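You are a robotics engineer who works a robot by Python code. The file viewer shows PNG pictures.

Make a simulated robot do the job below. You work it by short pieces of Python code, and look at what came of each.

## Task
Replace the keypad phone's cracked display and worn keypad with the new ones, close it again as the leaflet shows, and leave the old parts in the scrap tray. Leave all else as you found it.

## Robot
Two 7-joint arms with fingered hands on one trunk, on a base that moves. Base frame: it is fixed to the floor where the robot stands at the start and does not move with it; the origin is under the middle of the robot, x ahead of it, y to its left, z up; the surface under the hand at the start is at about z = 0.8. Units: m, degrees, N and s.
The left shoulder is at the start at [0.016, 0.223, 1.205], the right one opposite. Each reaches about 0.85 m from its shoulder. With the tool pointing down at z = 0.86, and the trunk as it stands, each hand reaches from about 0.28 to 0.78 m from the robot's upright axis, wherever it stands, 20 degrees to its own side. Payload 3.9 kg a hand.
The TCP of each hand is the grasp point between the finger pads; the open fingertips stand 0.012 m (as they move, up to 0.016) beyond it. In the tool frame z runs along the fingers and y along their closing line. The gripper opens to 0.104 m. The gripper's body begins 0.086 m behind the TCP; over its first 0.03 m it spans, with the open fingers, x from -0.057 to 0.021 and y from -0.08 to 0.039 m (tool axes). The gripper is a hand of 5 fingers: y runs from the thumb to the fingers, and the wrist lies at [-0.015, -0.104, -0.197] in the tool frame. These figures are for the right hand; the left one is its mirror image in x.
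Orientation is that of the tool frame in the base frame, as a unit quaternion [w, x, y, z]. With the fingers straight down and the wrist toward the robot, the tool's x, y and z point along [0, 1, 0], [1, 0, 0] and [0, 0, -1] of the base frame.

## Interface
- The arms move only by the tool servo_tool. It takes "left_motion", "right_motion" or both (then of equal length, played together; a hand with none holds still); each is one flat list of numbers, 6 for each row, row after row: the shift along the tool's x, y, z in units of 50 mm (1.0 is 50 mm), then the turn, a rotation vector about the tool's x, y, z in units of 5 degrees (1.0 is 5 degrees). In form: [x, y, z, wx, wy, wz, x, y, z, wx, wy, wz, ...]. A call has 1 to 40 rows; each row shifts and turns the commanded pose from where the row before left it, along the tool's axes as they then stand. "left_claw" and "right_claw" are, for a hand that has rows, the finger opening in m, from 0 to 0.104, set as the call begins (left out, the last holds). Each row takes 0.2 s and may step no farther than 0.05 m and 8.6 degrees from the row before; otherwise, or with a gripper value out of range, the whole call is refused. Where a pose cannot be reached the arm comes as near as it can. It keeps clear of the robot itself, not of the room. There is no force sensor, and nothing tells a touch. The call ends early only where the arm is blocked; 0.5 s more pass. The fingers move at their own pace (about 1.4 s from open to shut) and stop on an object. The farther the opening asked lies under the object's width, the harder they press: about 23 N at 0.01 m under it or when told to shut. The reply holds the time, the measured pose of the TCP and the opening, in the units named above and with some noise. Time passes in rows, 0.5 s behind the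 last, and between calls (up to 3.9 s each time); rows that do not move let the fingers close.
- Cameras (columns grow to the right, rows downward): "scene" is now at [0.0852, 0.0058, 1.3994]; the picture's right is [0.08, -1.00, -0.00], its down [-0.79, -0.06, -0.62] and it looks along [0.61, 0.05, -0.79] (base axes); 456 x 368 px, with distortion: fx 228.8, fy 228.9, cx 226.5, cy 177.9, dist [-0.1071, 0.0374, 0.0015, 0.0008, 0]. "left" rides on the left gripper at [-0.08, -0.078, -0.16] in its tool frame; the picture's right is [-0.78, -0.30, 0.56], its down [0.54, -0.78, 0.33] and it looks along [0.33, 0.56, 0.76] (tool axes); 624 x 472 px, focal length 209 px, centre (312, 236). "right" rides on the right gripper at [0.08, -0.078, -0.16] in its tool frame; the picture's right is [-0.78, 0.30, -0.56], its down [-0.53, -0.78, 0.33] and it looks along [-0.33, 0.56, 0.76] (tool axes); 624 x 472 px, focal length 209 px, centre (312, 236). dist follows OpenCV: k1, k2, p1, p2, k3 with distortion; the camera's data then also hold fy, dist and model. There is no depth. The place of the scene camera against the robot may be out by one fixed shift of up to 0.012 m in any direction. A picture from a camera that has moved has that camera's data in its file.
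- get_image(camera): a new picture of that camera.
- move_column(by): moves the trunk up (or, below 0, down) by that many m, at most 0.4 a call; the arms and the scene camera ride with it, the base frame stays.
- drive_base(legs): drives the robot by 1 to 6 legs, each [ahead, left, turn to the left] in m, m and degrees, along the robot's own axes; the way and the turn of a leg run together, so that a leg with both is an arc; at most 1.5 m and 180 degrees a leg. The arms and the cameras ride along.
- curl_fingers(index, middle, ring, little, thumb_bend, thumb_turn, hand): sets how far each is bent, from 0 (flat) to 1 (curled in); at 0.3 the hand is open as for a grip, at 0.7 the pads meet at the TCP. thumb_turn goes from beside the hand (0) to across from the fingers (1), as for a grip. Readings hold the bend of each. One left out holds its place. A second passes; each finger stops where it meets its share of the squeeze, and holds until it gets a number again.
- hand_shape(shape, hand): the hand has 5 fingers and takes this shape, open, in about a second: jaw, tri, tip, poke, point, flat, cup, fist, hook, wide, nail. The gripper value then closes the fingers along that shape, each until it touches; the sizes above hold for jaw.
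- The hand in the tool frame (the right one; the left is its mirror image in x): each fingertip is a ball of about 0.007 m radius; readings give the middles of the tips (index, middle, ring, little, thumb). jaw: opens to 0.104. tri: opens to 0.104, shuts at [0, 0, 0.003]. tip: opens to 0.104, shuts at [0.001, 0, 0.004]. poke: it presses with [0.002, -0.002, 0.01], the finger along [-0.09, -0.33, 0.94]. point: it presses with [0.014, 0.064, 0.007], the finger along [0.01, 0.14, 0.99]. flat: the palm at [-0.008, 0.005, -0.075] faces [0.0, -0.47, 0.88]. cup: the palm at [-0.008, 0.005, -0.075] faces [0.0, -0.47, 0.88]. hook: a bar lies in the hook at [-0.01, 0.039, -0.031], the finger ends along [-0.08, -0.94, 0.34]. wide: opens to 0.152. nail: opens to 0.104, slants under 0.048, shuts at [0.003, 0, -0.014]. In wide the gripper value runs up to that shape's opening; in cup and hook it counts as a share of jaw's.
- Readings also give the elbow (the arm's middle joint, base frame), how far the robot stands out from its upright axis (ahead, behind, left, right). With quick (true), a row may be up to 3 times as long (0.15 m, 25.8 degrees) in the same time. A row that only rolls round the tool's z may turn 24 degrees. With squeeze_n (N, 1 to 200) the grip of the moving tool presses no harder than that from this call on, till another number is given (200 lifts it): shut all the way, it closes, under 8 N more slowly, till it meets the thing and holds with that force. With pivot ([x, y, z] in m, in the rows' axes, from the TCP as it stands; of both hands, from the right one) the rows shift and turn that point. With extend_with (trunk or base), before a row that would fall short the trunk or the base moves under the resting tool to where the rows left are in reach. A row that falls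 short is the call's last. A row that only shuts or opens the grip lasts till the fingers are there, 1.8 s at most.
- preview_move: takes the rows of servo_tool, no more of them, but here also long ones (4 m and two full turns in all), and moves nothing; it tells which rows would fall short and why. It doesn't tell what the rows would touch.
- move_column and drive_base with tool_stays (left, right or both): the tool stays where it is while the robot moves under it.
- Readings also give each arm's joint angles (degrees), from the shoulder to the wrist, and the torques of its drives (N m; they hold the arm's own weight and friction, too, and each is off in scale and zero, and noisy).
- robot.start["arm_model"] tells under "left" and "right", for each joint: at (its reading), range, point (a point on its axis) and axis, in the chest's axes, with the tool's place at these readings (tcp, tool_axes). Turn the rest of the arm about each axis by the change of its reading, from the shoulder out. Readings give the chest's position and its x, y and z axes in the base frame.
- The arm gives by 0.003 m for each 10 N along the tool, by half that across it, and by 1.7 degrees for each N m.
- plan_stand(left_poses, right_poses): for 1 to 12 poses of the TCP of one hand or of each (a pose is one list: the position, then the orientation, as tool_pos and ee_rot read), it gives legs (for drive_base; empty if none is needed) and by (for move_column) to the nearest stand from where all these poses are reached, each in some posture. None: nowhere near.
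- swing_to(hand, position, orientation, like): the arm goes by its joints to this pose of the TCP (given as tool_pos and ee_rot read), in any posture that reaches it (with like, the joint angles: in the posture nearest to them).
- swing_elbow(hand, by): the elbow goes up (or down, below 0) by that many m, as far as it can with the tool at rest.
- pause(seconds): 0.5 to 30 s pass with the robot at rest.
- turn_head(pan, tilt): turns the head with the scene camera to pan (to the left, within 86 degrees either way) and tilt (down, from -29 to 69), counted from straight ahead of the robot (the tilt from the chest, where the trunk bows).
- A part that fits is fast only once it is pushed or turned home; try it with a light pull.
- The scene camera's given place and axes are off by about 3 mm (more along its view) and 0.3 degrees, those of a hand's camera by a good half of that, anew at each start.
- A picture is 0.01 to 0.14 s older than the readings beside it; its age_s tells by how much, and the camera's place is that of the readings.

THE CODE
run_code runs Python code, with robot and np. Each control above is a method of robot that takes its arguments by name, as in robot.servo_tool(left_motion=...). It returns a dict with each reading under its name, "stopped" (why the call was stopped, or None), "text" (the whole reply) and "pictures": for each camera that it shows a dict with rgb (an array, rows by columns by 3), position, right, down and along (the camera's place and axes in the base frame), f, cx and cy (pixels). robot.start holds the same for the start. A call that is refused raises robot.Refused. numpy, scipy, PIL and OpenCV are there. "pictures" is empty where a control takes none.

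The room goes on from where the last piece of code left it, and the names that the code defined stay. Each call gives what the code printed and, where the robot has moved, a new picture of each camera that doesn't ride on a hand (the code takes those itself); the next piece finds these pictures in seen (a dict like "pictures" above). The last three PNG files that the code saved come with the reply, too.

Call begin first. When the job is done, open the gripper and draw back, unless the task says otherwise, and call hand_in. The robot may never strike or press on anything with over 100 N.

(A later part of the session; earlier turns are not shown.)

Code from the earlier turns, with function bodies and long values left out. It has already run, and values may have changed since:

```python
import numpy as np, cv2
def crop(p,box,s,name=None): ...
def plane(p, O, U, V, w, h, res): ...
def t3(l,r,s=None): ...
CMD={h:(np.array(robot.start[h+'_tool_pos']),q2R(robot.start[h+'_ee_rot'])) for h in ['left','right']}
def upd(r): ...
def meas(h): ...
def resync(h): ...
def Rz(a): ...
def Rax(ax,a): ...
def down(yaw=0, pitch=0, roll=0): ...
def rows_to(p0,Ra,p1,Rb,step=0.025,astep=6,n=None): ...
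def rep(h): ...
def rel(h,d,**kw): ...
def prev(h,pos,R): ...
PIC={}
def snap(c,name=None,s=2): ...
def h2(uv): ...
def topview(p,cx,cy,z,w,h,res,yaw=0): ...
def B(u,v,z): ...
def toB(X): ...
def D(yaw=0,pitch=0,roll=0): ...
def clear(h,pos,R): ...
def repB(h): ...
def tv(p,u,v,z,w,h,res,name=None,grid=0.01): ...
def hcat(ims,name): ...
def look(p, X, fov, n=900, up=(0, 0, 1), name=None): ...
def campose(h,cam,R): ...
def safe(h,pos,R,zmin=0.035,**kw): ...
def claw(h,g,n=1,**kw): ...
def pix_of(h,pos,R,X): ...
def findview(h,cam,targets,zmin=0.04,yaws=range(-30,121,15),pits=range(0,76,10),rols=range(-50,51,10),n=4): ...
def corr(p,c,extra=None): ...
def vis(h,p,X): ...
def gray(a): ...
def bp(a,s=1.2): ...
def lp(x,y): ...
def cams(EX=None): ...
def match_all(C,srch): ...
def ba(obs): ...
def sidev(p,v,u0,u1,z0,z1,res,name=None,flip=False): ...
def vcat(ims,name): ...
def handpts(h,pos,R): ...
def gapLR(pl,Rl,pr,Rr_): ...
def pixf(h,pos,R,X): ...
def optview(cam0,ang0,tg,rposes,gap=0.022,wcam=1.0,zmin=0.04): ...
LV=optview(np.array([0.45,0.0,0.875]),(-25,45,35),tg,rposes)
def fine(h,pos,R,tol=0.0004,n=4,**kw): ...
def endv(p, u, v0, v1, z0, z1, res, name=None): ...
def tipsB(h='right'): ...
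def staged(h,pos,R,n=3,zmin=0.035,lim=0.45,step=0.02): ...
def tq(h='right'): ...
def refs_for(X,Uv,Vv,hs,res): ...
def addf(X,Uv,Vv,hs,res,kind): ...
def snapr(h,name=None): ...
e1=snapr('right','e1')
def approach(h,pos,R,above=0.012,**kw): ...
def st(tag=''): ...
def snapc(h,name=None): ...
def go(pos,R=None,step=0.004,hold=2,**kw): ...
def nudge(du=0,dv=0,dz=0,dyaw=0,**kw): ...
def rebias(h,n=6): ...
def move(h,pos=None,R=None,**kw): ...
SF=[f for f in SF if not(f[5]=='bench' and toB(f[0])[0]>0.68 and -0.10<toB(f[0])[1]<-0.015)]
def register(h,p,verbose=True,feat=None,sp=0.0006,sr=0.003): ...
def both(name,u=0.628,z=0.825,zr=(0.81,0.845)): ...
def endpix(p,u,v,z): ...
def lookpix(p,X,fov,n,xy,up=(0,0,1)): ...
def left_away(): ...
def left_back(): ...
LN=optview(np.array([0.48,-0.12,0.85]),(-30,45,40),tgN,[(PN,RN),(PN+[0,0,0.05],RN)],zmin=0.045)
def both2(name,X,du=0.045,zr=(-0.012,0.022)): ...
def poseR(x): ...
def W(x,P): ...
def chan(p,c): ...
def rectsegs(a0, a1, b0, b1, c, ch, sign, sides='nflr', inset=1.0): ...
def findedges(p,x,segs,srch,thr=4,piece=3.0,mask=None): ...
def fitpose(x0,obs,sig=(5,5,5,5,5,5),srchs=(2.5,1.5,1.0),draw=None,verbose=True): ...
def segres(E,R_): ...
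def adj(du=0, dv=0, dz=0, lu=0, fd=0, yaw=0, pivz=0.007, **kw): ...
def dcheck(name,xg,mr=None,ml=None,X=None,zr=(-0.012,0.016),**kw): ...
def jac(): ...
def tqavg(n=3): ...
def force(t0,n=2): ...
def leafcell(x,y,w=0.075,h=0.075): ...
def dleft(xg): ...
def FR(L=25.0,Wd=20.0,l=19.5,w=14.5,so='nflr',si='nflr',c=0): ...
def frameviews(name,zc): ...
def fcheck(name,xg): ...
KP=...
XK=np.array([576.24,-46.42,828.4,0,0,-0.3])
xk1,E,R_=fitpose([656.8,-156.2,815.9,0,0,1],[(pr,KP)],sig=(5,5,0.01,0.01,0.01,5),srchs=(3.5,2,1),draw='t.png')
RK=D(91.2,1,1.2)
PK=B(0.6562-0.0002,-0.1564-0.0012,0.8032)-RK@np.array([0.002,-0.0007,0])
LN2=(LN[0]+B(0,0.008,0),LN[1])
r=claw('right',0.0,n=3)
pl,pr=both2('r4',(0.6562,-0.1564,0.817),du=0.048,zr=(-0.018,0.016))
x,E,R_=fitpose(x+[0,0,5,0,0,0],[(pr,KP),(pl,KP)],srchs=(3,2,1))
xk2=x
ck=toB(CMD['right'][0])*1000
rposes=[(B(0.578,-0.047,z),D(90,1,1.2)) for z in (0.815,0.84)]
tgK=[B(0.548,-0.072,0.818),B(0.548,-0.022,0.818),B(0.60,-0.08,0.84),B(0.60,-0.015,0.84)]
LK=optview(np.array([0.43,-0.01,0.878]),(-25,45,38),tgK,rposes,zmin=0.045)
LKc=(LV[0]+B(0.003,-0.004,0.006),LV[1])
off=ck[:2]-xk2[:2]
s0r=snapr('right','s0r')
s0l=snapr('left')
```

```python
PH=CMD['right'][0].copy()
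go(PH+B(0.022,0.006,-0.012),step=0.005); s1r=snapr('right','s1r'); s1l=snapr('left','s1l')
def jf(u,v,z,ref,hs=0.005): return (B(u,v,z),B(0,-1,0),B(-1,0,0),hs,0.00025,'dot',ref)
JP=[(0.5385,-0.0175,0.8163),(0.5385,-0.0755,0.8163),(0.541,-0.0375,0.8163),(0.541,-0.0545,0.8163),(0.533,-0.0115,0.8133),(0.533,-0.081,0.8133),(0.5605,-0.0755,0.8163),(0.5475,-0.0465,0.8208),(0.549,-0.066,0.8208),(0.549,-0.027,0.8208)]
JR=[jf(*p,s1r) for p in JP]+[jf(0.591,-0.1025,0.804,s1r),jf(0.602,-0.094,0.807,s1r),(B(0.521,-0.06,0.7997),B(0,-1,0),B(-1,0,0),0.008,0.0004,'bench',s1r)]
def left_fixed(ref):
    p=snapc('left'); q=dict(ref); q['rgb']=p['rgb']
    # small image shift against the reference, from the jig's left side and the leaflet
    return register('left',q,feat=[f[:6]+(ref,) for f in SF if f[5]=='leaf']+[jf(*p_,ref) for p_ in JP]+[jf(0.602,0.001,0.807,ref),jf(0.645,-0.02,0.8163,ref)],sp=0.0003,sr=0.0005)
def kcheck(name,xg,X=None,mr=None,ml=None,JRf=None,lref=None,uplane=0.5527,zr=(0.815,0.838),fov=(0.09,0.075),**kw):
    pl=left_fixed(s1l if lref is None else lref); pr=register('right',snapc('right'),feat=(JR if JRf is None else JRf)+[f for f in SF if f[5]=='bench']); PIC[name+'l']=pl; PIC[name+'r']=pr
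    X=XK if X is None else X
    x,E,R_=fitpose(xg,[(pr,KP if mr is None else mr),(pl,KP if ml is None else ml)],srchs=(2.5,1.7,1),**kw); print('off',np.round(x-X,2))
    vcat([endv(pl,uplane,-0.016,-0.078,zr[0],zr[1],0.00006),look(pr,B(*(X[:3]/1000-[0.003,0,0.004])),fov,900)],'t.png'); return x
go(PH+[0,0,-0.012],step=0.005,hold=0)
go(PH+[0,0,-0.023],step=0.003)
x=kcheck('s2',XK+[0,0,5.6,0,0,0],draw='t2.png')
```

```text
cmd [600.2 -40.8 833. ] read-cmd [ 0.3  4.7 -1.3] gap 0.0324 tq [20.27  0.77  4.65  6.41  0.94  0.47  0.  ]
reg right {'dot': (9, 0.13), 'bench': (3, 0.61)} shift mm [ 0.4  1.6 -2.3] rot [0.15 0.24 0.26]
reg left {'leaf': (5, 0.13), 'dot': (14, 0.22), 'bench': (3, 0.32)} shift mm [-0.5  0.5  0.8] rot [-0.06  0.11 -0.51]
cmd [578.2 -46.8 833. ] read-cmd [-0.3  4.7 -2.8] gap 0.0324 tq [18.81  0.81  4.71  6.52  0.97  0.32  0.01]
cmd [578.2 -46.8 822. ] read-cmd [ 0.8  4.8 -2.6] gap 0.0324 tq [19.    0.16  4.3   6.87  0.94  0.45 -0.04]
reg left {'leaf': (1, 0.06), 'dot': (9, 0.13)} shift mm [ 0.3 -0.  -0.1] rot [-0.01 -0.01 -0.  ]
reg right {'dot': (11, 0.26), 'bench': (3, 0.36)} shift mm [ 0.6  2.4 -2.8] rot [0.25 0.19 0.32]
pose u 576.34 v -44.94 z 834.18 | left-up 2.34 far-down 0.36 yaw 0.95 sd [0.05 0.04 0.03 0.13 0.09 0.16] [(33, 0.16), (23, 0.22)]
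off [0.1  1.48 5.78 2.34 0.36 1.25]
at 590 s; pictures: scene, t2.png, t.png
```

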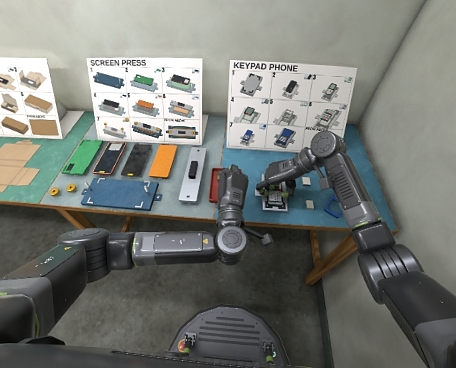

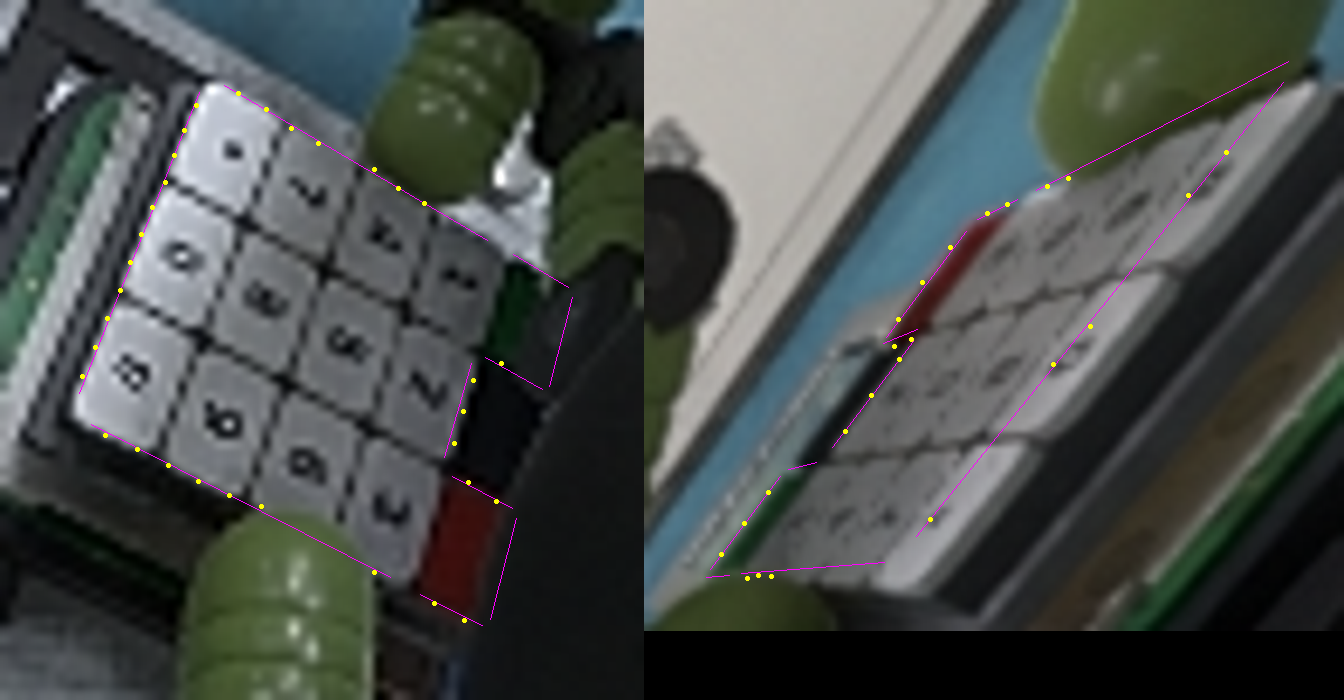

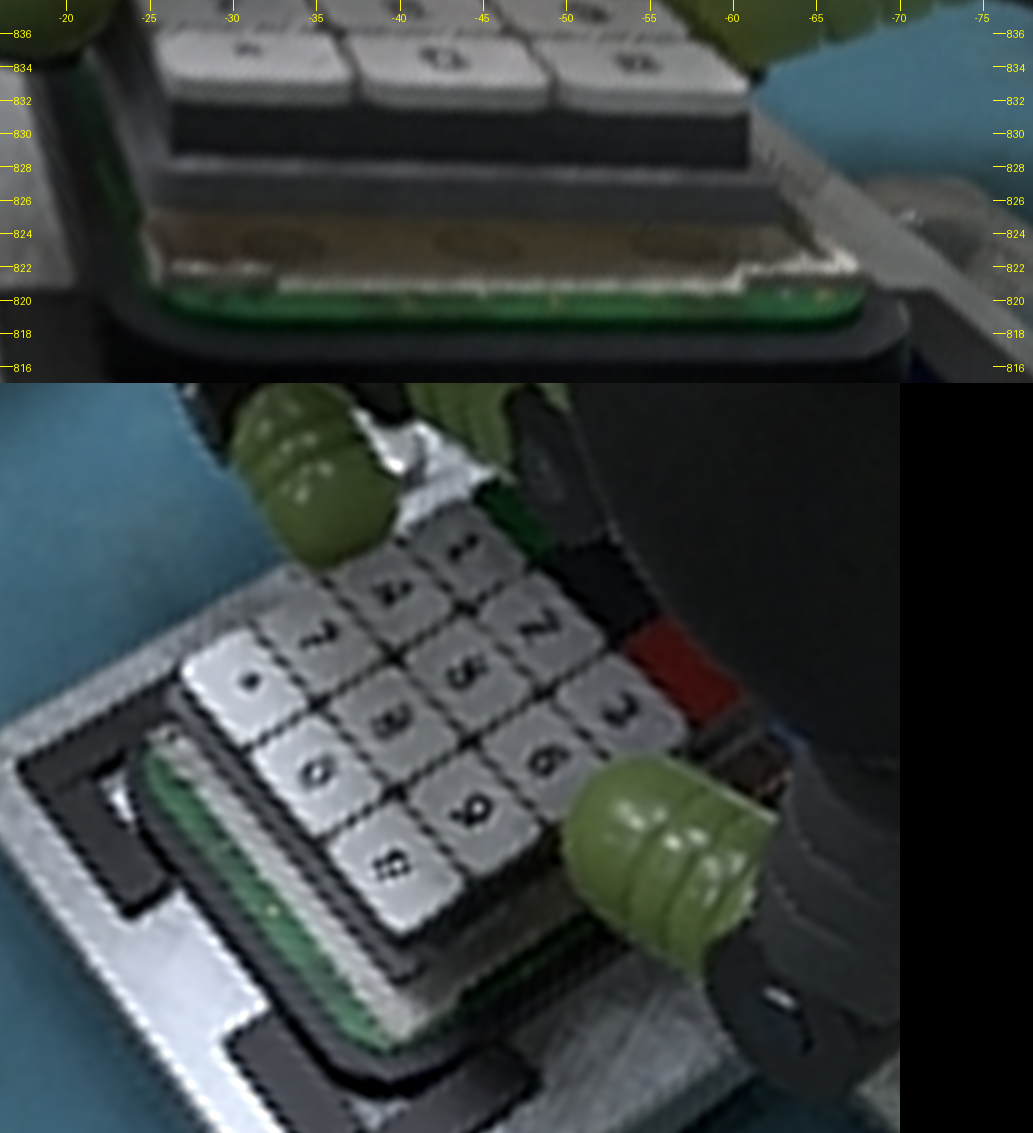

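```python
KL=[((-22.4,-16,-1.2),(-22.4,16,-1.2),(0,0,1),'g',1),((-22.4,-16,-4.6),(-22.4,16,-4.6),(0,0,-1),'g',1),((-22.4,17.6,-1.8),(-22.4,17.6,-4.0),(0,1,0),'g',1),((-22.4,-17.6,-1.8),(-22.4,-17.6,-4.0),(0,-1,0),'g',1),
    ((22.2,7,0),(22.2,17,0),(1,0,0),'G',-1),((22.2,-17,0),(22.2,-7,0),(1,0,0),'o',-1),((13.2,-5,0),(13.2,5,0),(1,0,0),'g',-1),((13.4,-17,0),(13.4,-7,0),(1,0,0),'o',1),((14.5,-6.3,0),(21.5,-6.3,0),(0,1,0),'o',-1),
    ((-21,5.7,0),(12,5.7,0),(0,1,0),'g',-1),((-21,6.4,0),(12,6.4,0),(0,1,0),'g',1),((-21,-6.4,0),(12,-6.4,0),(0,1,0),'g',-1),((-21,-5.7,0),(12,-5.7,0),(0,1,0),'g',1)]
KR=rectsegs(-22.0,13.2,-17.8,17.8,0,'g',1,'nlr',2.0)+KL[-4:]+[((13.2,-5,0),(13.2,5,0),(1,0,0),'g',-1),((14.5,-6.3,0),(21.5,-6.3,0),(0,1,0),'o',-1),((22.2,-17,0),(22.2,-7,0),(1,0,0),'o',-1)]
xo,E,R_=fitpose(XK,[(e1,KR),(PIC['f1'],KL)],srchs=(2,1.5,1)); segres(E,R_)
xo,E,R_=fitpose([656.3,-156.2,816.3,0,0,0.5],[(PIC['r3r'],KR),(PIC['r3l'],KL)],srchs=(2,1.5,1)); segres(E,R_)
x,E,R_=fitpose([577,-43.8,833,1,-2,0],[(PIC['s2r'],KR),(PIC['s2l'],KL)],srchs=(2.5,1.5,1),draw='t.png'); segres(E,R_)
```

```text
pose u 576.17 v -46.42 z 828.63 | left-up -0.03 far-down -0.10 yaw -0.41 sd [0.02 0.01 0.02 0.1  0.06 0.06] [(81, 0.19), (75, 0.27)]
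{0: -0.02, 1: 0.12, 2: 0.07, 3: -0.01, 4: 0.1, 5: -0.12, 6: 0.05, 7: -0.14, 8: -0.14, 9: -0.36}
{0: 0.05, 1: 0.04, 2: 0.19, 3: -0.25, 4: -0.17, 5: -0.16, 6: 1.04, 7: -0.39, 8: 0.66, 9: -0.32, 10: 0.18, 11: -0.45, 12: 0.13}
pose u 656.49 v -156.45 z 816.28 | left-up 0.24 far-down -0.29 yaw 0.93 sd [0.05 0.03 0.02 0.11 0.06 0.13] [(77, 0.28), (77, 0.22)]
{0: 0.08, 1: 0.23, 2: 0.46, 3: -0.08, 4: 0.73, 5: -0.26, 6: 0.5, 7: 0.19, 8: -0.17}
{0: 0.01, 1: -0.01, 3: -0.15, 4: 0.1, 5: -0.14, 6: 0.53, 7: 0.73, 8: 0.46, 9: -0.15, 10: 0.39, 11: -0.47, 12: 0.26}
pose u 576.96 v -44.41 z 833.08 | left-up 1.55 far-down -2.72 yaw -0.05 sd [0.04 0.02 0.02 0.09 0.06 0.11] [(75, 0.29), (77, 0.2)]
{0: 0.03, 1: 0.16, 2: 0.54, 3: 0.01, 4: 0.81, 5: -0.18, 6: 0.47, 7: 0.17, 8: -0.19}
{0: -0.05, 1: 0.0, 2: 0.26, 3: -0.05, 4: -0.39, 5: -0.12, 6: 0.68, 7: 0.67, 8: 0.47, 9: -0.33, 10: 0.11, 11: -0.47, 12: -0.02}
at 590 s; pictures: t.png
```

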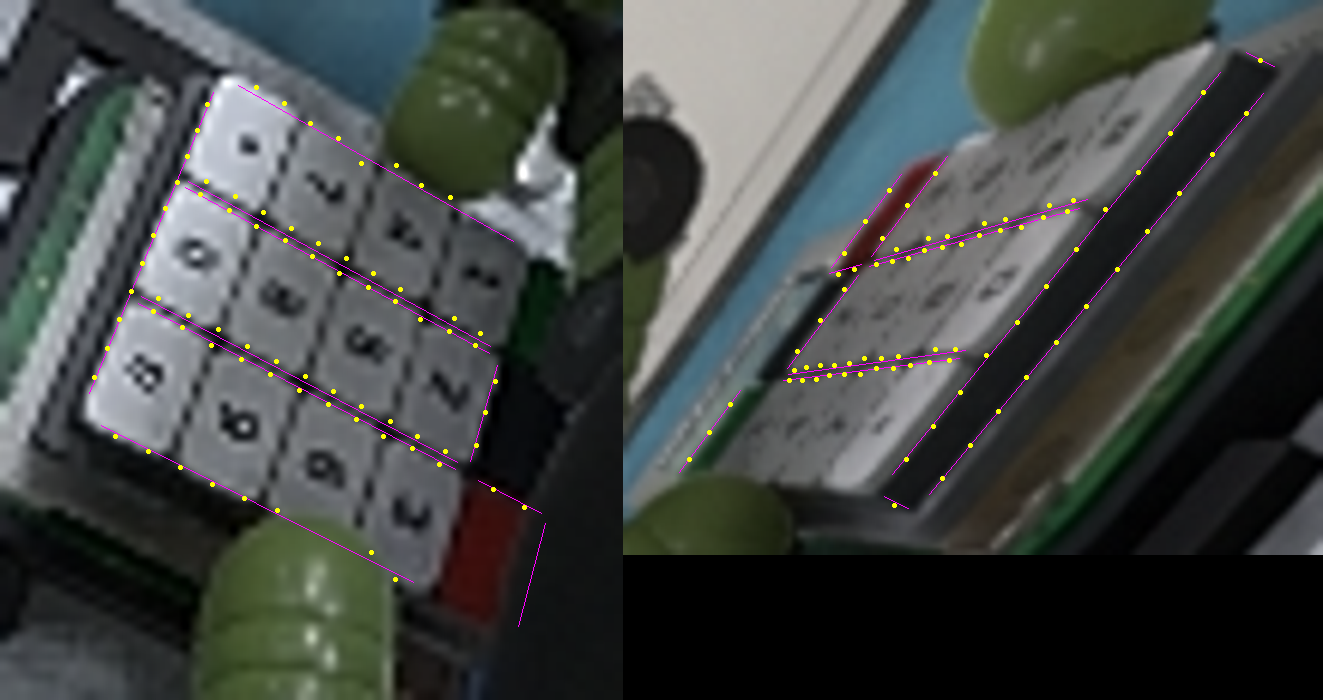

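```python
XK=np.array([576.2,-46.42,828.6,0,0,-0.35])
e=x-XK
adj(du=-e[0],dv=-e[1],dz=-1.0,lu=-e[3]*0.9,fd=-e[4]*0.85,yaw=-e[5],pivz=0.011,astep=1)
x=kcheck('s3',XK+[0,0,3.5,0,-0.4,0],mr=KR,ml=KL)
e=x-XK
adj(du=-e[0]*0.8,dv=-e[1]*0.8,dz=-(e[2]-2.2),lu=-e[3]*0.5,fd=-e[4]*0.5,yaw=-e[5]*0.7,pivz=0.011,astep=1)
x=kcheck('s4',XK+[0,0,2.2,0,-0.4,0],mr=KR,ml=KL)
```

```text
cmd [577.  -49.1 821. ] read-cmd [-0.2  4.4 -1.2] gap 0.0324 tq [19.35  0.9   4.6   6.66  0.88  0.39 -0.01]
reg left {'leaf': (1, 0.07), 'dot': (9, 0.16)} shift mm [ 0.3 -0.  -0.1] rot [-0.01 -0.01 -0.  ]
reg right {'dot': (10, 0.2), 'bench': (3, 0.81)} shift mm [ 0.4  1.6 -2. ] rot [0.1  0.23 0.44]
pose u 576.51 v -47.30 z 832.73 | left-up 0.33 far-down -0.52 yaw -0.46 sd [0.04 0.03 0.02 0.1  0.07 0.11] [(76, 0.31), (76, 0.22)]
off [ 0.31 -0.88  4.13  0.33 -0.52 -0.11]
cmd [576.7 -48.4 819.1] read-cmd [ 0.1  4.3 -1.4] gap 0.0324 tq [18.96  0.5   4.96  6.94  1.03  0.45  0.  ]
reg left {'leaf': (1, 0.04), 'dot': (9, 0.13)} shift mm [ 0.4  0.  -0.2] rot [-0.01 -0.01 -0.  ]
reg right {'dot': (10, 0.22), 'bench': (3, 0.62)} shift mm [ 0.5  2.  -2.5] rot [0.15 0.23 0.33]
pose u 575.81 v -45.53 z 830.54 | left-up -1.48 far-down -2.46 yaw 0.18 sd [0.04 0.02 0.02 0.11 0.07 0.1 ] [(76, 0.33), (76, 0.23)]
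off [-0.39  0.89  1.94 -1.48 -2.46  0.53]
at 592 s; pictures: scene, t.png
```

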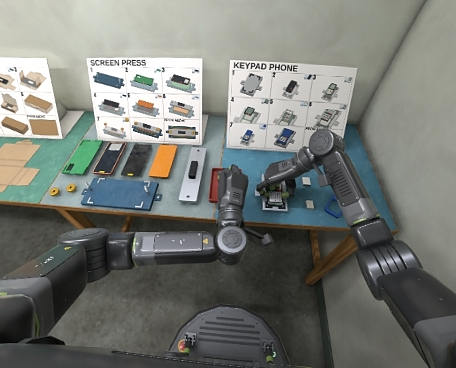

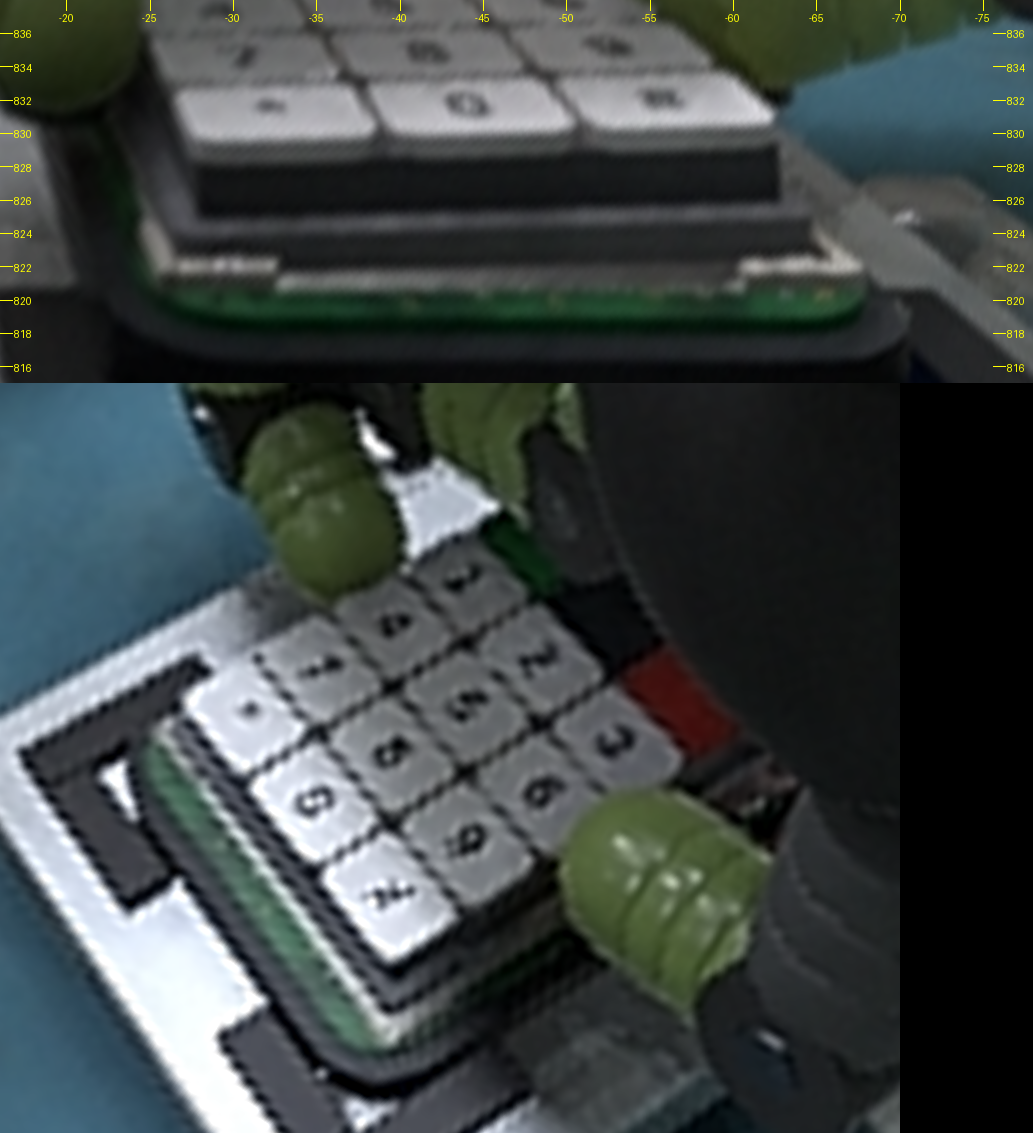

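```python
def bottom(x): return toB(W(x,(0,0,-7.4)))*1000-toB(W(XK,(0,0,-7.4)))*1000
print(bottom(x))
adj(dv=-0.75,dz=0.2,lu=1.2,fd=1.6,yaw=-0.4,pivz=0.004,astep=1)
x=kcheck('s5',XK+[0,0,2.1,-0.3,-0.9,0],mr=KR,ml=KL); print(bottom(x))
```

```text
[-0.0731  0.6982  1.9497]
cmd [576.6 -49.1 819.3] read-cmd [ 0.4  5.2 -1.2] gap 0.0324 tq [20.21  0.43  4.5   5.95  1.01  0.27 -0.07]
reg left {'leaf': (1, 0.03), 'dot': (9, 0.15)} shift mm [ 0.2 -0.  -0.1] rot [-0.01 -0.   -0.  ]
reg right {'dot': (9, 0.23), 'bench': (4, 0.89)} shift mm [ 0.6  2.5 -2. ] rot [0.26 0.29 0.19]
pose u 576.30 v -45.36 z 830.97 | left-up -0.40 far-down -1.30 yaw -0.28 sd [0.04 0.02 0.02 0.1  0.06 0.11] [(74, 0.31), (78, 0.21)]
off [ 0.1   1.06  2.37 -0.4  -1.3   0.07]
[0.2634 1.0059 2.3759]
at 593 s; pictures: scene, t.png
```

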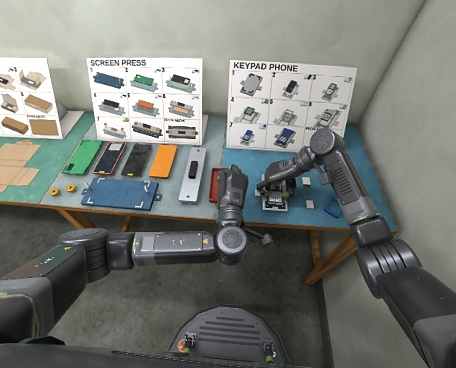

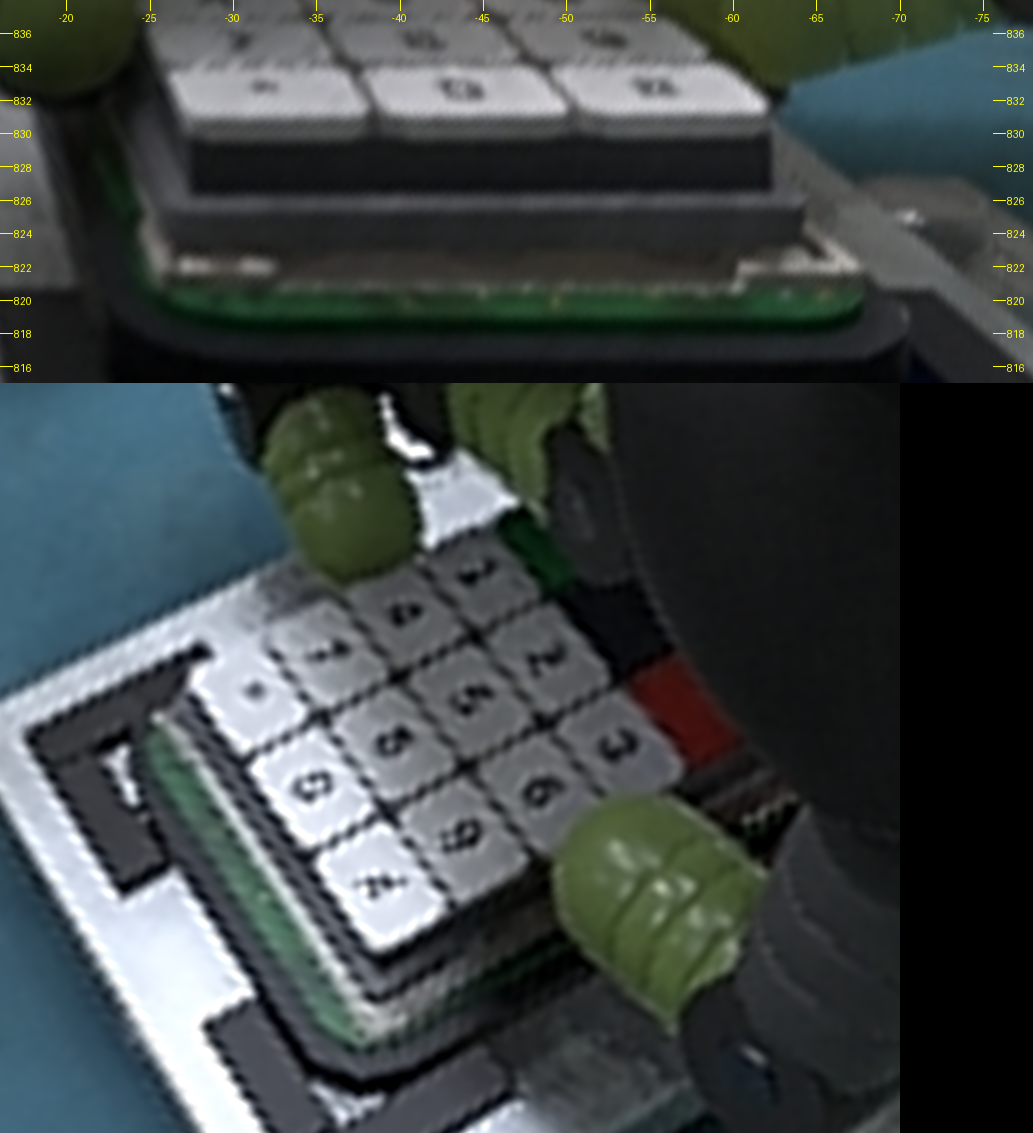

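```python
t0=tqavg(3)
for i in range(6):
    b=bottom(x)
    ok=abs(b[0])<0.4 and abs(b[1])<0.4
    dz=-0.9 if ok else 0
    if b[2]<0.35: break
    nudge(du=-b[0]*0.8,dv=-b[1]*0.8,dz=dz,step=0.001); F=force(t0); print('F',F)
    x=kcheck('s6',x+[-b[0]*0.8,-b[1]*0.8,dz,0,0,0],mr=KR,ml=KL); print('bottom',bottom(x))
    if F[2]>3: break
```

```text
cmd [576.4 -49.9 819.3] read-cmd [ 1.   5.1 -0.2] gap 0.0324 tq [19.97  0.63  4.41  6.06  0.97  0.36 -0.03]
F [-0.1 -0.1  0.2]
reg left {'leaf': (1, 0.05), 'dot': (9, 0.21)} shift mm [ 0.3 -0.  -0.2] rot [-0.01 -0.01 -0.  ]
reg right {'dot': (9, 0.22), 'bench': (4, 0.73)} shift mm [ 0.7  2.3 -1.9] rot [0.21 0.34 0.19]
pose u 576.33 v -46.59 z 831.24 | left-up -0.41 far-down -1.29 yaw -0.21 sd [0.04 0.03 0.02 0.1  0.06 0.11] [(74, 0.27), (77, 0.19)]
off [ 0.13 -0.17  2.64 -0.41 -1.29  0.14]
bottom [ 0.3006 -0.2191  2.6385]
cmd [576.1 -49.7 818.4] read-cmd [ 2.4  4.1 -2.7] gap 0.0324 tq [19.42  0.49  4.74  7.    0.95  0.23  0.02]
F [-0.  -0.1  0.2]
reg left {'leaf': (1, 0.05), 'dot': (9, 0.09)} shift mm [ 0.2 -0.  -0.1] rot [-0.01 -0.01  0.  ]
reg right {'dot': (9, 0.24), 'bench': (4, 0.79)} shift mm [ 0.7  2.  -1.8] rot [0.11 0.27 0.19]
pose u 576.08 v -47.03 z 830.09 | left-up -0.46 far-down -1.34 yaw -0.33 sd [0.04 0.02 0.02 0.1  0.07 0.1 ] [(76, 0.25), (79, 0.22)]
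off [-0.12 -0.61  1.49 -0.46 -1.34  0.02]
bottom [ 0.0543 -0.6733  1.4889]
cmd [576.1 -49.2 818.4] read-cmd [ 0.8  5.4 -1.9] gap 0.0324 tq [20.01  0.03  4.38  6.24  0.93  0.29 -0.06]
F [-0.  -0.2  0.2]
reg left {'leaf': (1, 0.06), 'dot': (9, 0.13)} shift mm [ 0.3 -0.  -0.1] rot [-0.01 -0.01 -0.  ]
reg right {'dot': (9, 0.27), 'bench': (4, 1.01)} shift mm [ 0.8  2.  -1.8] rot [0.13 0.26 0.2 ]
pose u 575.53 v -46.39 z 830.04 | left-up -0.50 far-down -0.94 yaw -1.69 sd [0.04 0.02 0.03 0.09 0.07 0.1 ] [(71, 0.22), (78, 0.23)]
off [-0.67  0.03  1.44 -0.5  -0.94 -1.34]
bottom [-0.5507 -0.0337  1.4404]
cmd [576.5 -49.2 818.4] read-cmd [ 0.3  5.4 -1.9] gap 0.0324 tq [19.93  0.43  4.28  6.4   0.97  0.26 -0.05]
F [ 0.1 -0.  -0.1]
reg left {'leaf': (1, 0.07), 'dot': (9, 0.13)} shift mm [ 0.3 -0.  -0.1] rot [-0.01 -0.01 -0.  ]
reg right {'dot': (9, 0.26), 'bench': (4, 0.96)} shift mm [ 0.5  2.  -1.8] rot [0.15 0.22 0.2 ]
pose u 575.54 v -46.39 z 830.10 | left-up -0.50 far-down -1.08 yaw -1.72 sd [0.04 0.02 0.03 0.1  0.07 0.1 ] [(71, 0.21), (78, 0.22)]
off [-0.66  0.03  1.5  -0.5  -1.08 -1.37]
bottom [-0.5251 -0.0373  1.4982]
cmd [576.9 -49.1 818.4] read-cmd [-0.1  5.3 -1.9] gap 0.0324 tq [19.91  0.22  4.47  6.6   0.93  0.33 -0.07]
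F [-0.1  0.1 -0.2]
reg left {'leaf': (1, 0.06), 'dot': (9, 0.16)} shift mm [ 0.3 -0.  -0.1] rot [-0.01 -0.01 -0.  ]
reg right {'dot': (9, 0.23), 'bench': (4, 0.97)} shift mm [ 0.3  2.  -1.8] rot [0.16 0.17 0.21]
pose u 575.55 v -46.43 z 830.10 | left-up -0.51 far-down -1.10 yaw -1.74 sd [0.04 0.02 0.03 0.1  0.07 0.1 ] [(71, 0.2), (77, 0.23)]
off [-0.65 -0.01  1.5  -0.51 -1.1  -1.39]
bottom [-0.5148 -0.0796  1.5   ]
cmd [577.4 -49.1 818.4] read-cmd [-0.5  5.3 -1.9] gap 0.0324 tq [19.92  0.66  4.31  6.4   0.97  0.25 -0.07]
F [ 0.1  0.  -0. ]
reg left {'leaf': (1, 0.06), 'dot': (9, 0.16)} shift mm [ 0.3 -0.  -0.1] rot [-0.01 -0.01 -0.  ]
reg right {'dot': (9, 0.2), 'bench': (4, 0.76)} shift mm [ 0.1  2.  -2. ] rot [0.19 0.13 0.22]
pose u 575.53 v -46.38 z 830.01 | left-up -0.49 far-down -0.85 yaw -1.66 sd [0.04 0.02 0.03 0.09 0.07 0.1 ] [(72, 0.21), (77, 0.26)]
off [-0.67  0.04  1.41 -0.49 -0.85 -1.31]
bottom [-0.5641 -0.0262  1.4097]
at 600 s; pictures: scene, t.png
```

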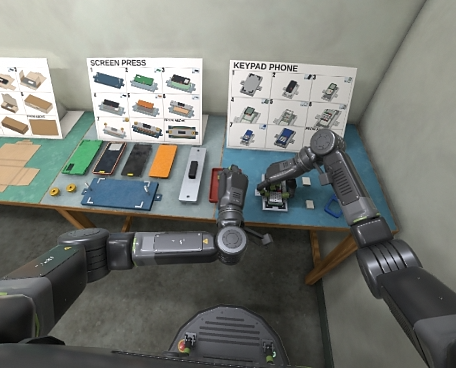

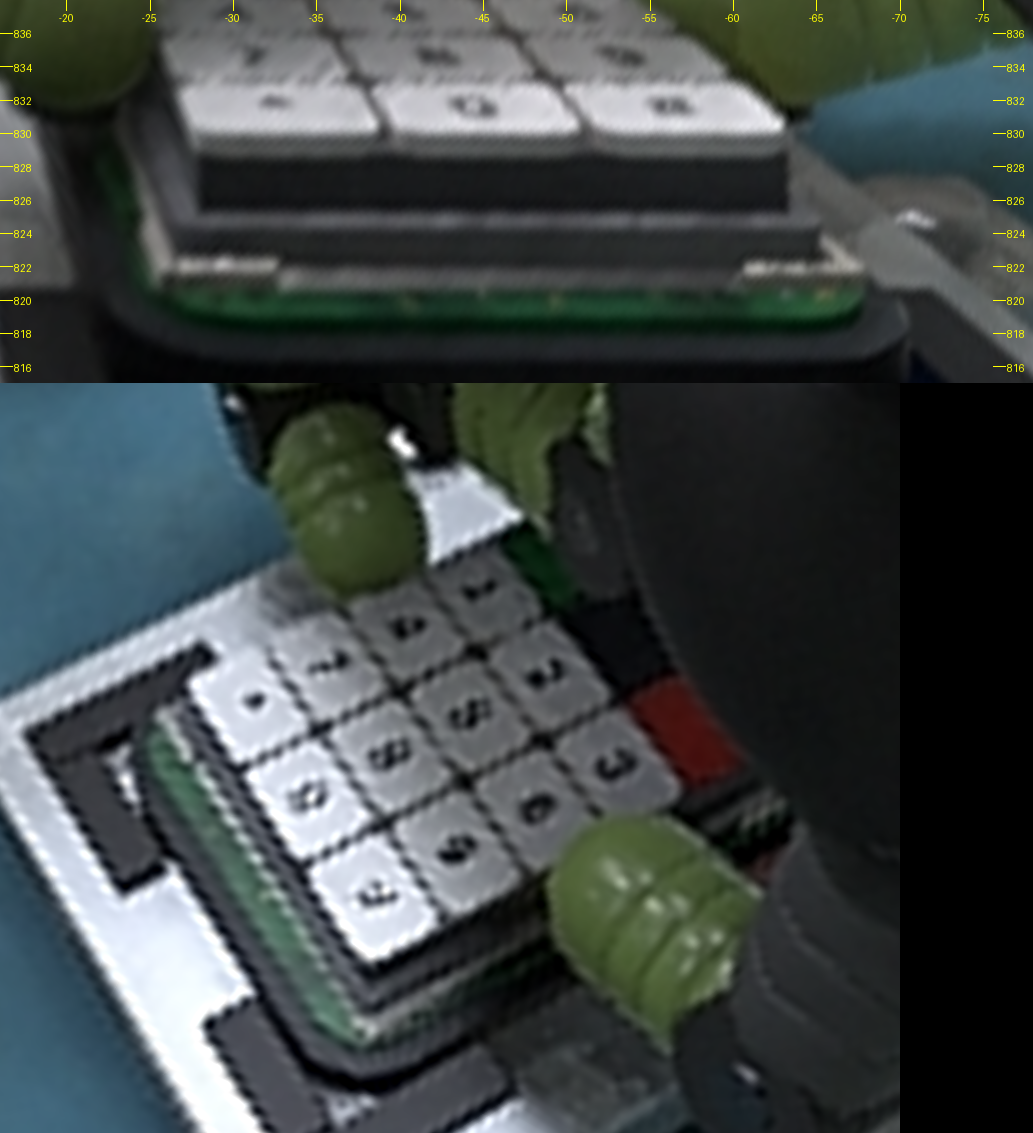

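```python
adj(du=-0.6,dz=0.4,yaw=1.3,pivz=0.004,astep=1)
x=kcheck('s7',x+[0.3,0,0.4,0,0,1.3],mr=KR,ml=KL); print('bottom',bottom(x))
```

```text
cmd [576.8 -49.1 818.8] read-cmd [ 0.5  4.4 -3. ] gap 0.0324 tq [20.12  0.52  4.39  6.32  0.95  0.24 -0.03]
reg left {'leaf': (1, 0.03), 'dot': (9, 0.2)} shift mm [ 0.2 -0.1 -0.1] rot [-0.01 -0.01 -0.01]
reg right {'dot': (10, 0.22), 'bench': (4, 0.77)} shift mm [ 0.4  2.2 -2.2] rot [0.2  0.25 0.23]
pose u 575.56 v -46.13 z 830.70 | left-up -0.58 far-down -1.15 yaw -0.49 sd [0.04 0.02 0.02 0.09 0.06 0.1 ] [(74, 0.2), (80, 0.24)]
off [-0.64  0.29  2.1  -0.58 -1.15 -0.14]
bottom [-0.4904  0.2175  2.0989]
at 601 s; pictures: scene, t.png
```

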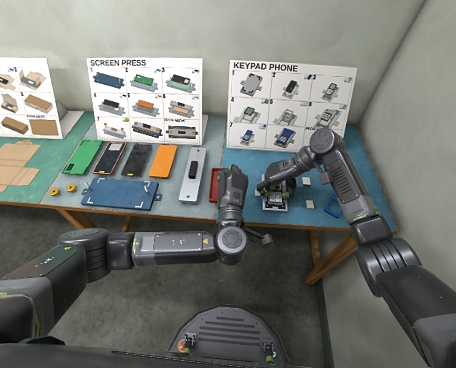

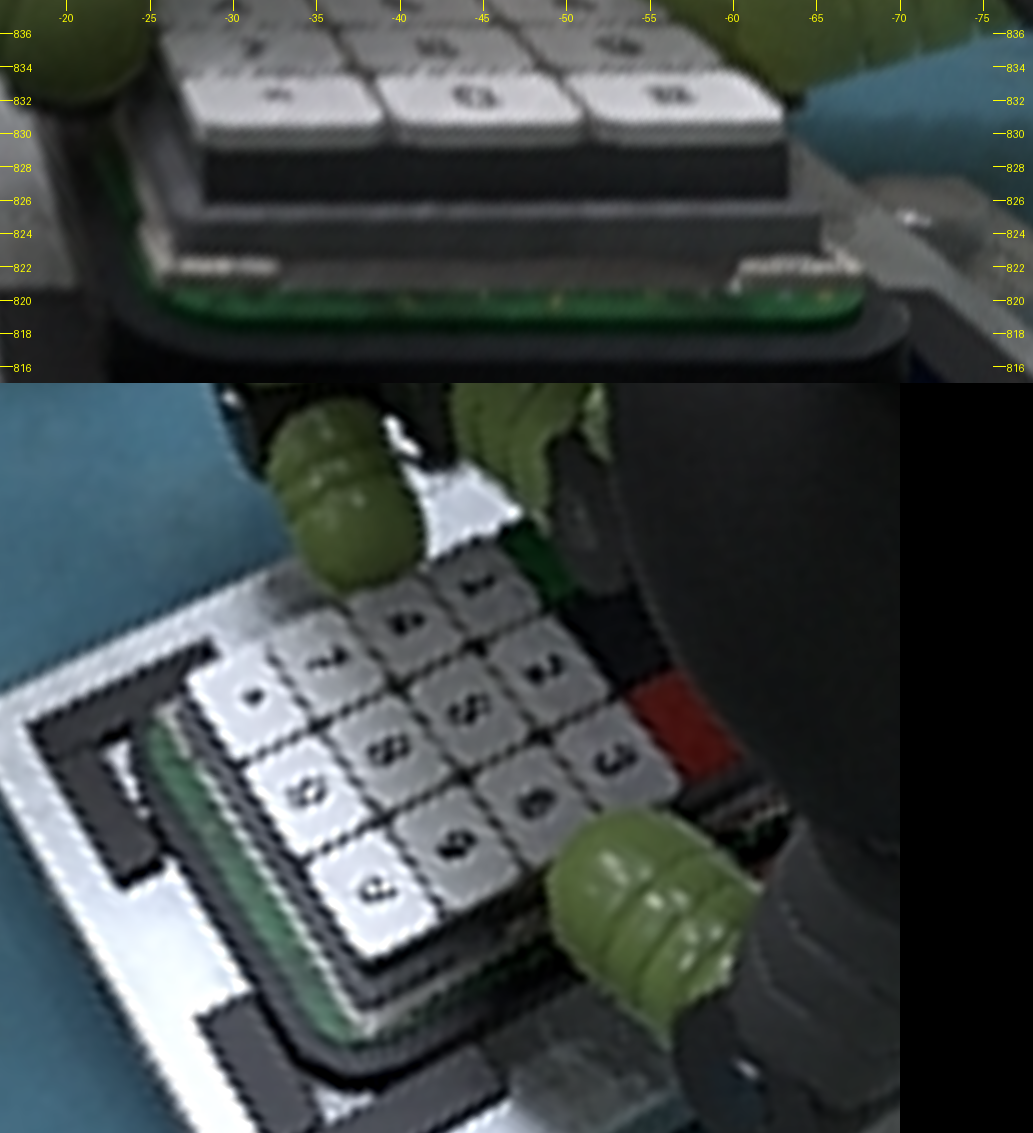

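```python
nudge(du=0.6,dv=-0.1,dz=-1.0,step=0.001); print(force(t0))
x=kcheck('s8',x+[0.5,-0.1,-1,0,0,0],mr=KR,ml=KL); b=bottom(x); print('bottom',b)
if abs(b[0])<0.45 and abs(b[1])<0.5:
    nudge(du=-b[0]*0.5,dv=-b[1]*0.5,dz=-(b[2]+0.4),step=0.001); print(force(t0))
    x=kcheck('s9',XK+[0,0,0.2,0,0,0],mr=KR,ml=KL); b=bottom(x); print('bottom',b)
```

```text
cmd [577.4 -49.2 817.8] read-cmd [ 0.5  3.3 -2.4] gap 0.0325 tq [19.82  0.64  4.27  6.61  0.98  0.2   0.01]
[ 0.3  0.3 -0.2]
reg left {'leaf': (1, 0.01), 'dot': (9, 0.12)} shift mm [ 0.2 -0.  -0.1] rot [-0.01 -0.01 -0.  ]
reg right {'dot': (9, 0.25), 'bench': (4, 0.57)} shift mm [ 0.2  1.9 -2.3] rot [0.22 0.16 0.2 ]
pose u 576.04 v -46.02 z 829.56 | left-up -1.59 far-down -0.96 yaw 0.26 sd [0.04 0.02 0.02 0.1  0.06 0.1 ] [(73, 0.21), (78, 0.23)]
off [-0.16  0.4   0.96 -1.59 -0.96  0.61]
bottom [-0.0397  0.1909  0.9605]
cmd [577.4 -49.3 816.4] read-cmd [ 2.6  5.4 -0.2] gap 0.0327 tq [18.64  0.53  3.99  6.19  0.61  0.52 -0.08]
[-0.8 -0.5  2.8]
reg left {'leaf': (1, 0.04), 'dot': (9, 0.13)} shift mm [ 0.2 -0.1 -0.1] rot [-0.01 -0.01 -0.01]
reg right {'dot': (10, 0.23), 'bench': (4, 0.49)} shift mm [ 0.5  1.7 -1.8] rot [0.14 0.28 0.25]
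pose u 576.69 v -46.53 z 829.19 | left-up -1.32 far-down -0.45 yaw 0.13 sd [0.04 0.02 0.02 0.1  0.07 0.1 ] [(77, 0.2), (79, 0.21)]
off [ 0.49 -0.11  0.59 -1.32 -0.45  0.48]
bottom [ 0.5524 -0.2791  0.5877]
at 603 s; pictures: scene, t.png
```

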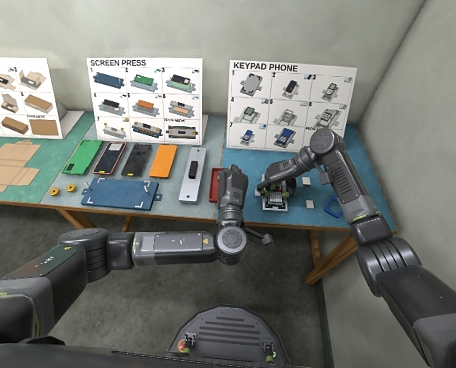

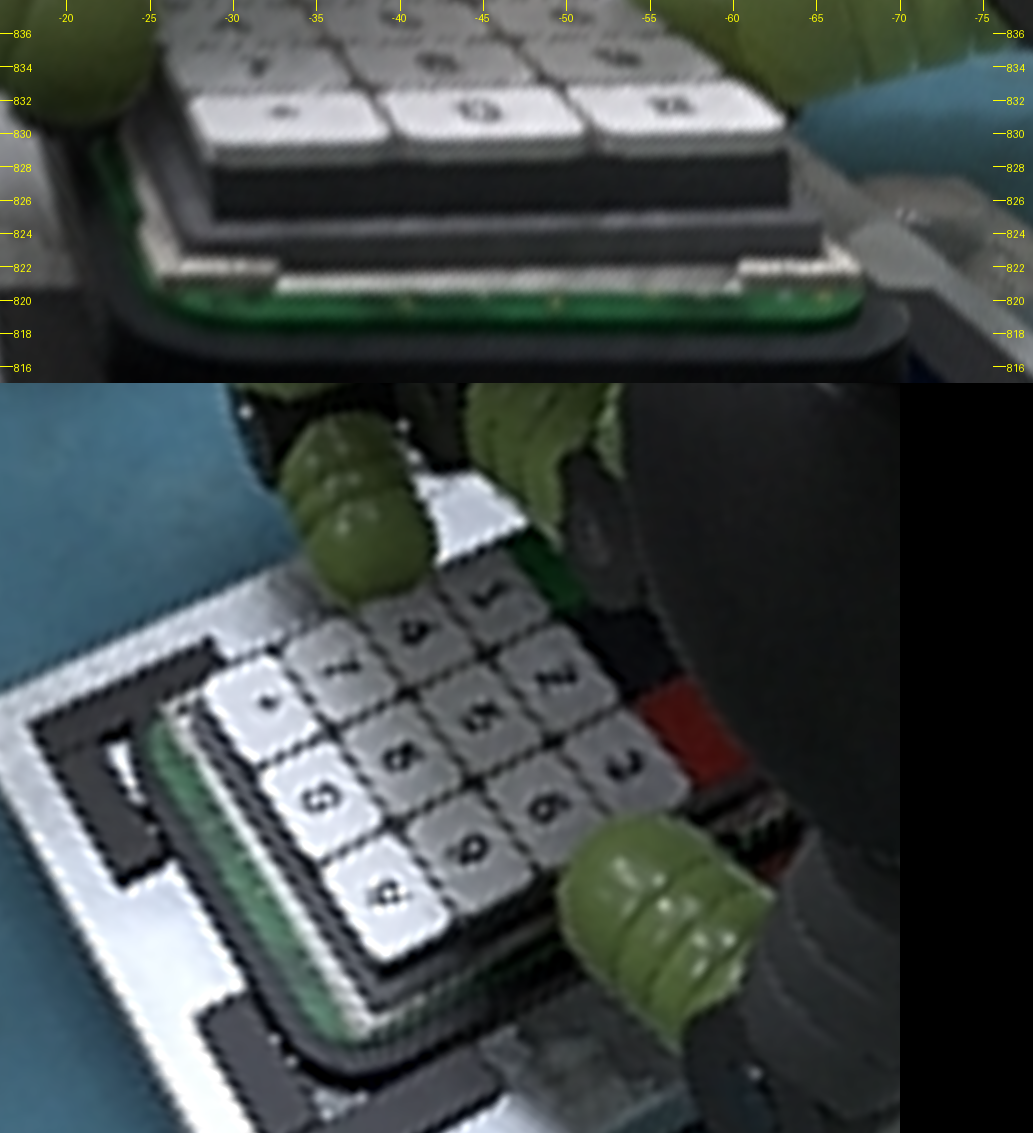

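```python
for i in range(3):
    nudge(du=-0.6,step=0.001); print(force(t0))
    x=kcheck('s10',x+[-0.2,0,0,0,0,0],mr=KR,ml=KL); b=bottom(x); print('bottom',b)
    if b[0]<0.25: break
```

```text
cmd [576.8 -49.3 816.4] read-cmd [ 0.3  4.8 -0.7] gap 0.0331 tq [18.26  0.62  3.87  5.45  0.62  0.01 -0.11]
[1.  0.7 3.2]
reg left {'leaf': (1, 0.04), 'dot': (9, 0.17)} shift mm [ 0.4  0.1 -0.2] rot [-0.02 -0.01 -0.  ]
reg right {'dot': (8, 0.17), 'bench': (4, 0.79)} shift mm [ 0.3  1.8 -1.8] rot [0.19 0.26 0.24]
pose u 575.99 v -46.21 z 829.06 | left-up -0.84 far-down -0.46 yaw 0.32 sd [0.04 0.02 0.02 0.09 0.07 0.1 ] [(76, 0.21), (79, 0.22)]
off [-0.21  0.21  0.46 -0.84 -0.46  0.67]
bottom [-0.1488  0.1004  0.4605]
at 605 s; pictures: scene, t.png
```

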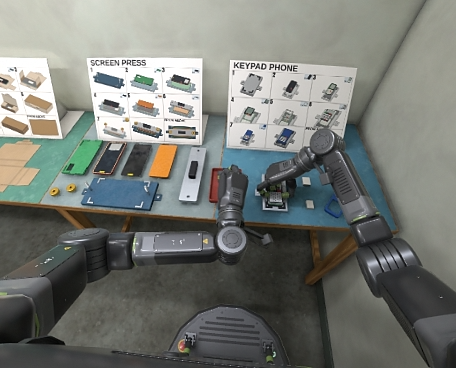

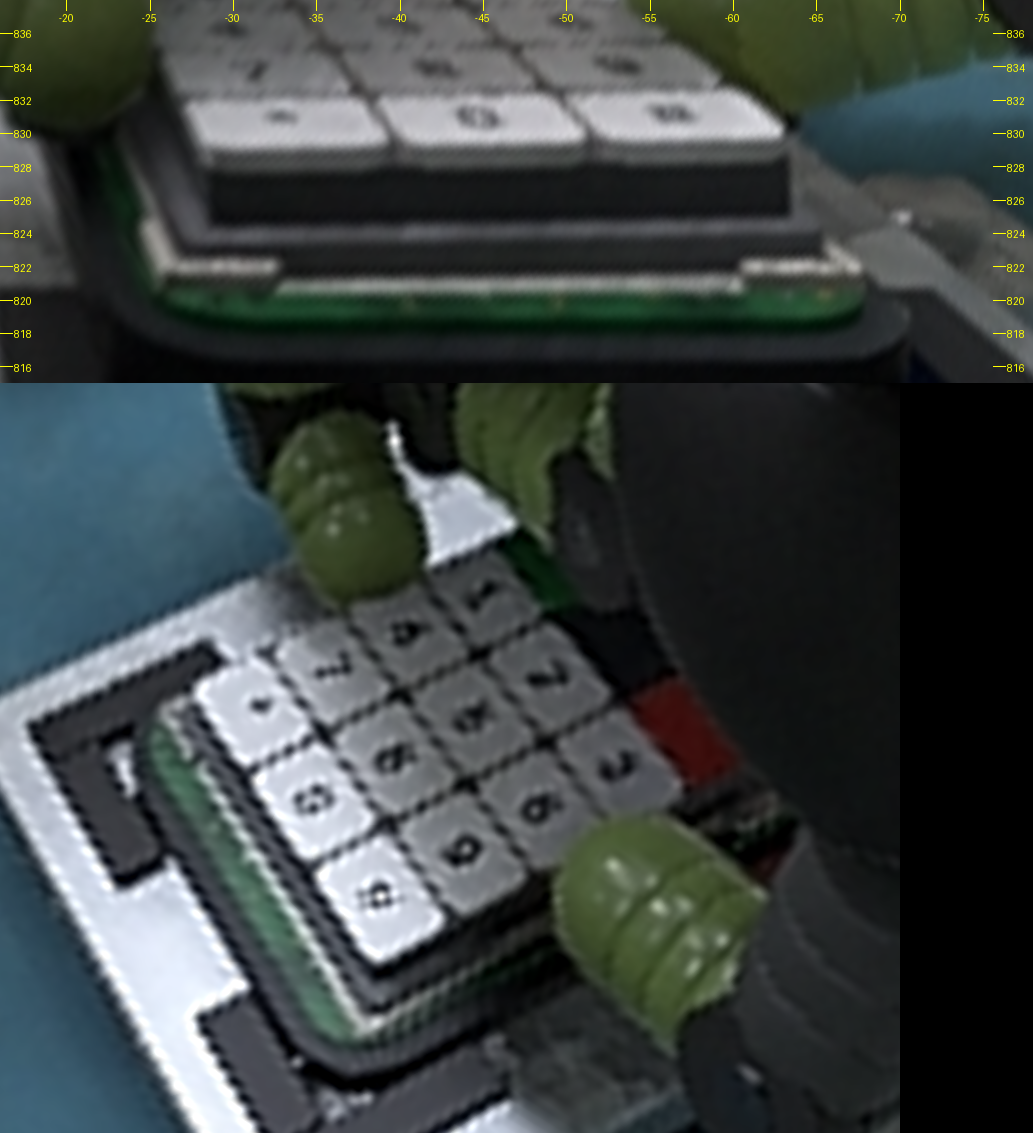

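```python
nudge(dz=0.4)
r=claw('right',0.041,n=1); r=claw('right',0.041,n=2); print(r['right_finger_gap'])
nudge(dz=12,step=0.002,hold=0); nudge(dz=10,step=0.005)
x=kcheck('s11',XK,mr=KR,ml=KL); b=bottom(x); print('bottom',b)
```

```text
cmd [576.8 -49.3 816.8] read-cmd [ 0.3  4.8 -1.2] gap 0.033 tq [18.1   0.47  3.55  5.34  0.45 -0.03  0.01]
0.041
cmd [576.8 -49.3 828.8] read-cmd [ 0.5  3.9 -1.9] gap 0.041 tq [20.54  0.67  4.81  6.49  1.06  0.17  0.01]
cmd [576.8 -49.3 838.8] read-cmd [ 0.4  3.3 -2.8] gap 0.041 tq [19.33  0.15  4.53  6.56  0.89  0.31 -0.05]
reg left {'leaf': (1, 0.04), 'dot': (10, 0.14)} shift mm [ 0.3 -0.  -0.1] rot [-0.01 -0.01 -0.  ]
reg right {'dot': (10, 0.18), 'bench': (4, 0.93)} shift mm [ 0.5  1.5 -2.2] rot [0.09 0.22 0.3 ]
pose u 575.91 v -46.63 z 828.80 | left-up 0.07 far-down -0.37 yaw -0.16 sd [0.04 0.02 0.03 0.09 0.07 0.1 ] [(80, 0.2), (80, 0.27)]
off [-0.29 -0.21  0.2   0.07 -0.37  0.19]
bottom [-0.2425 -0.2022  0.201 ]
at 610 s; pictures: scene, t.png
```

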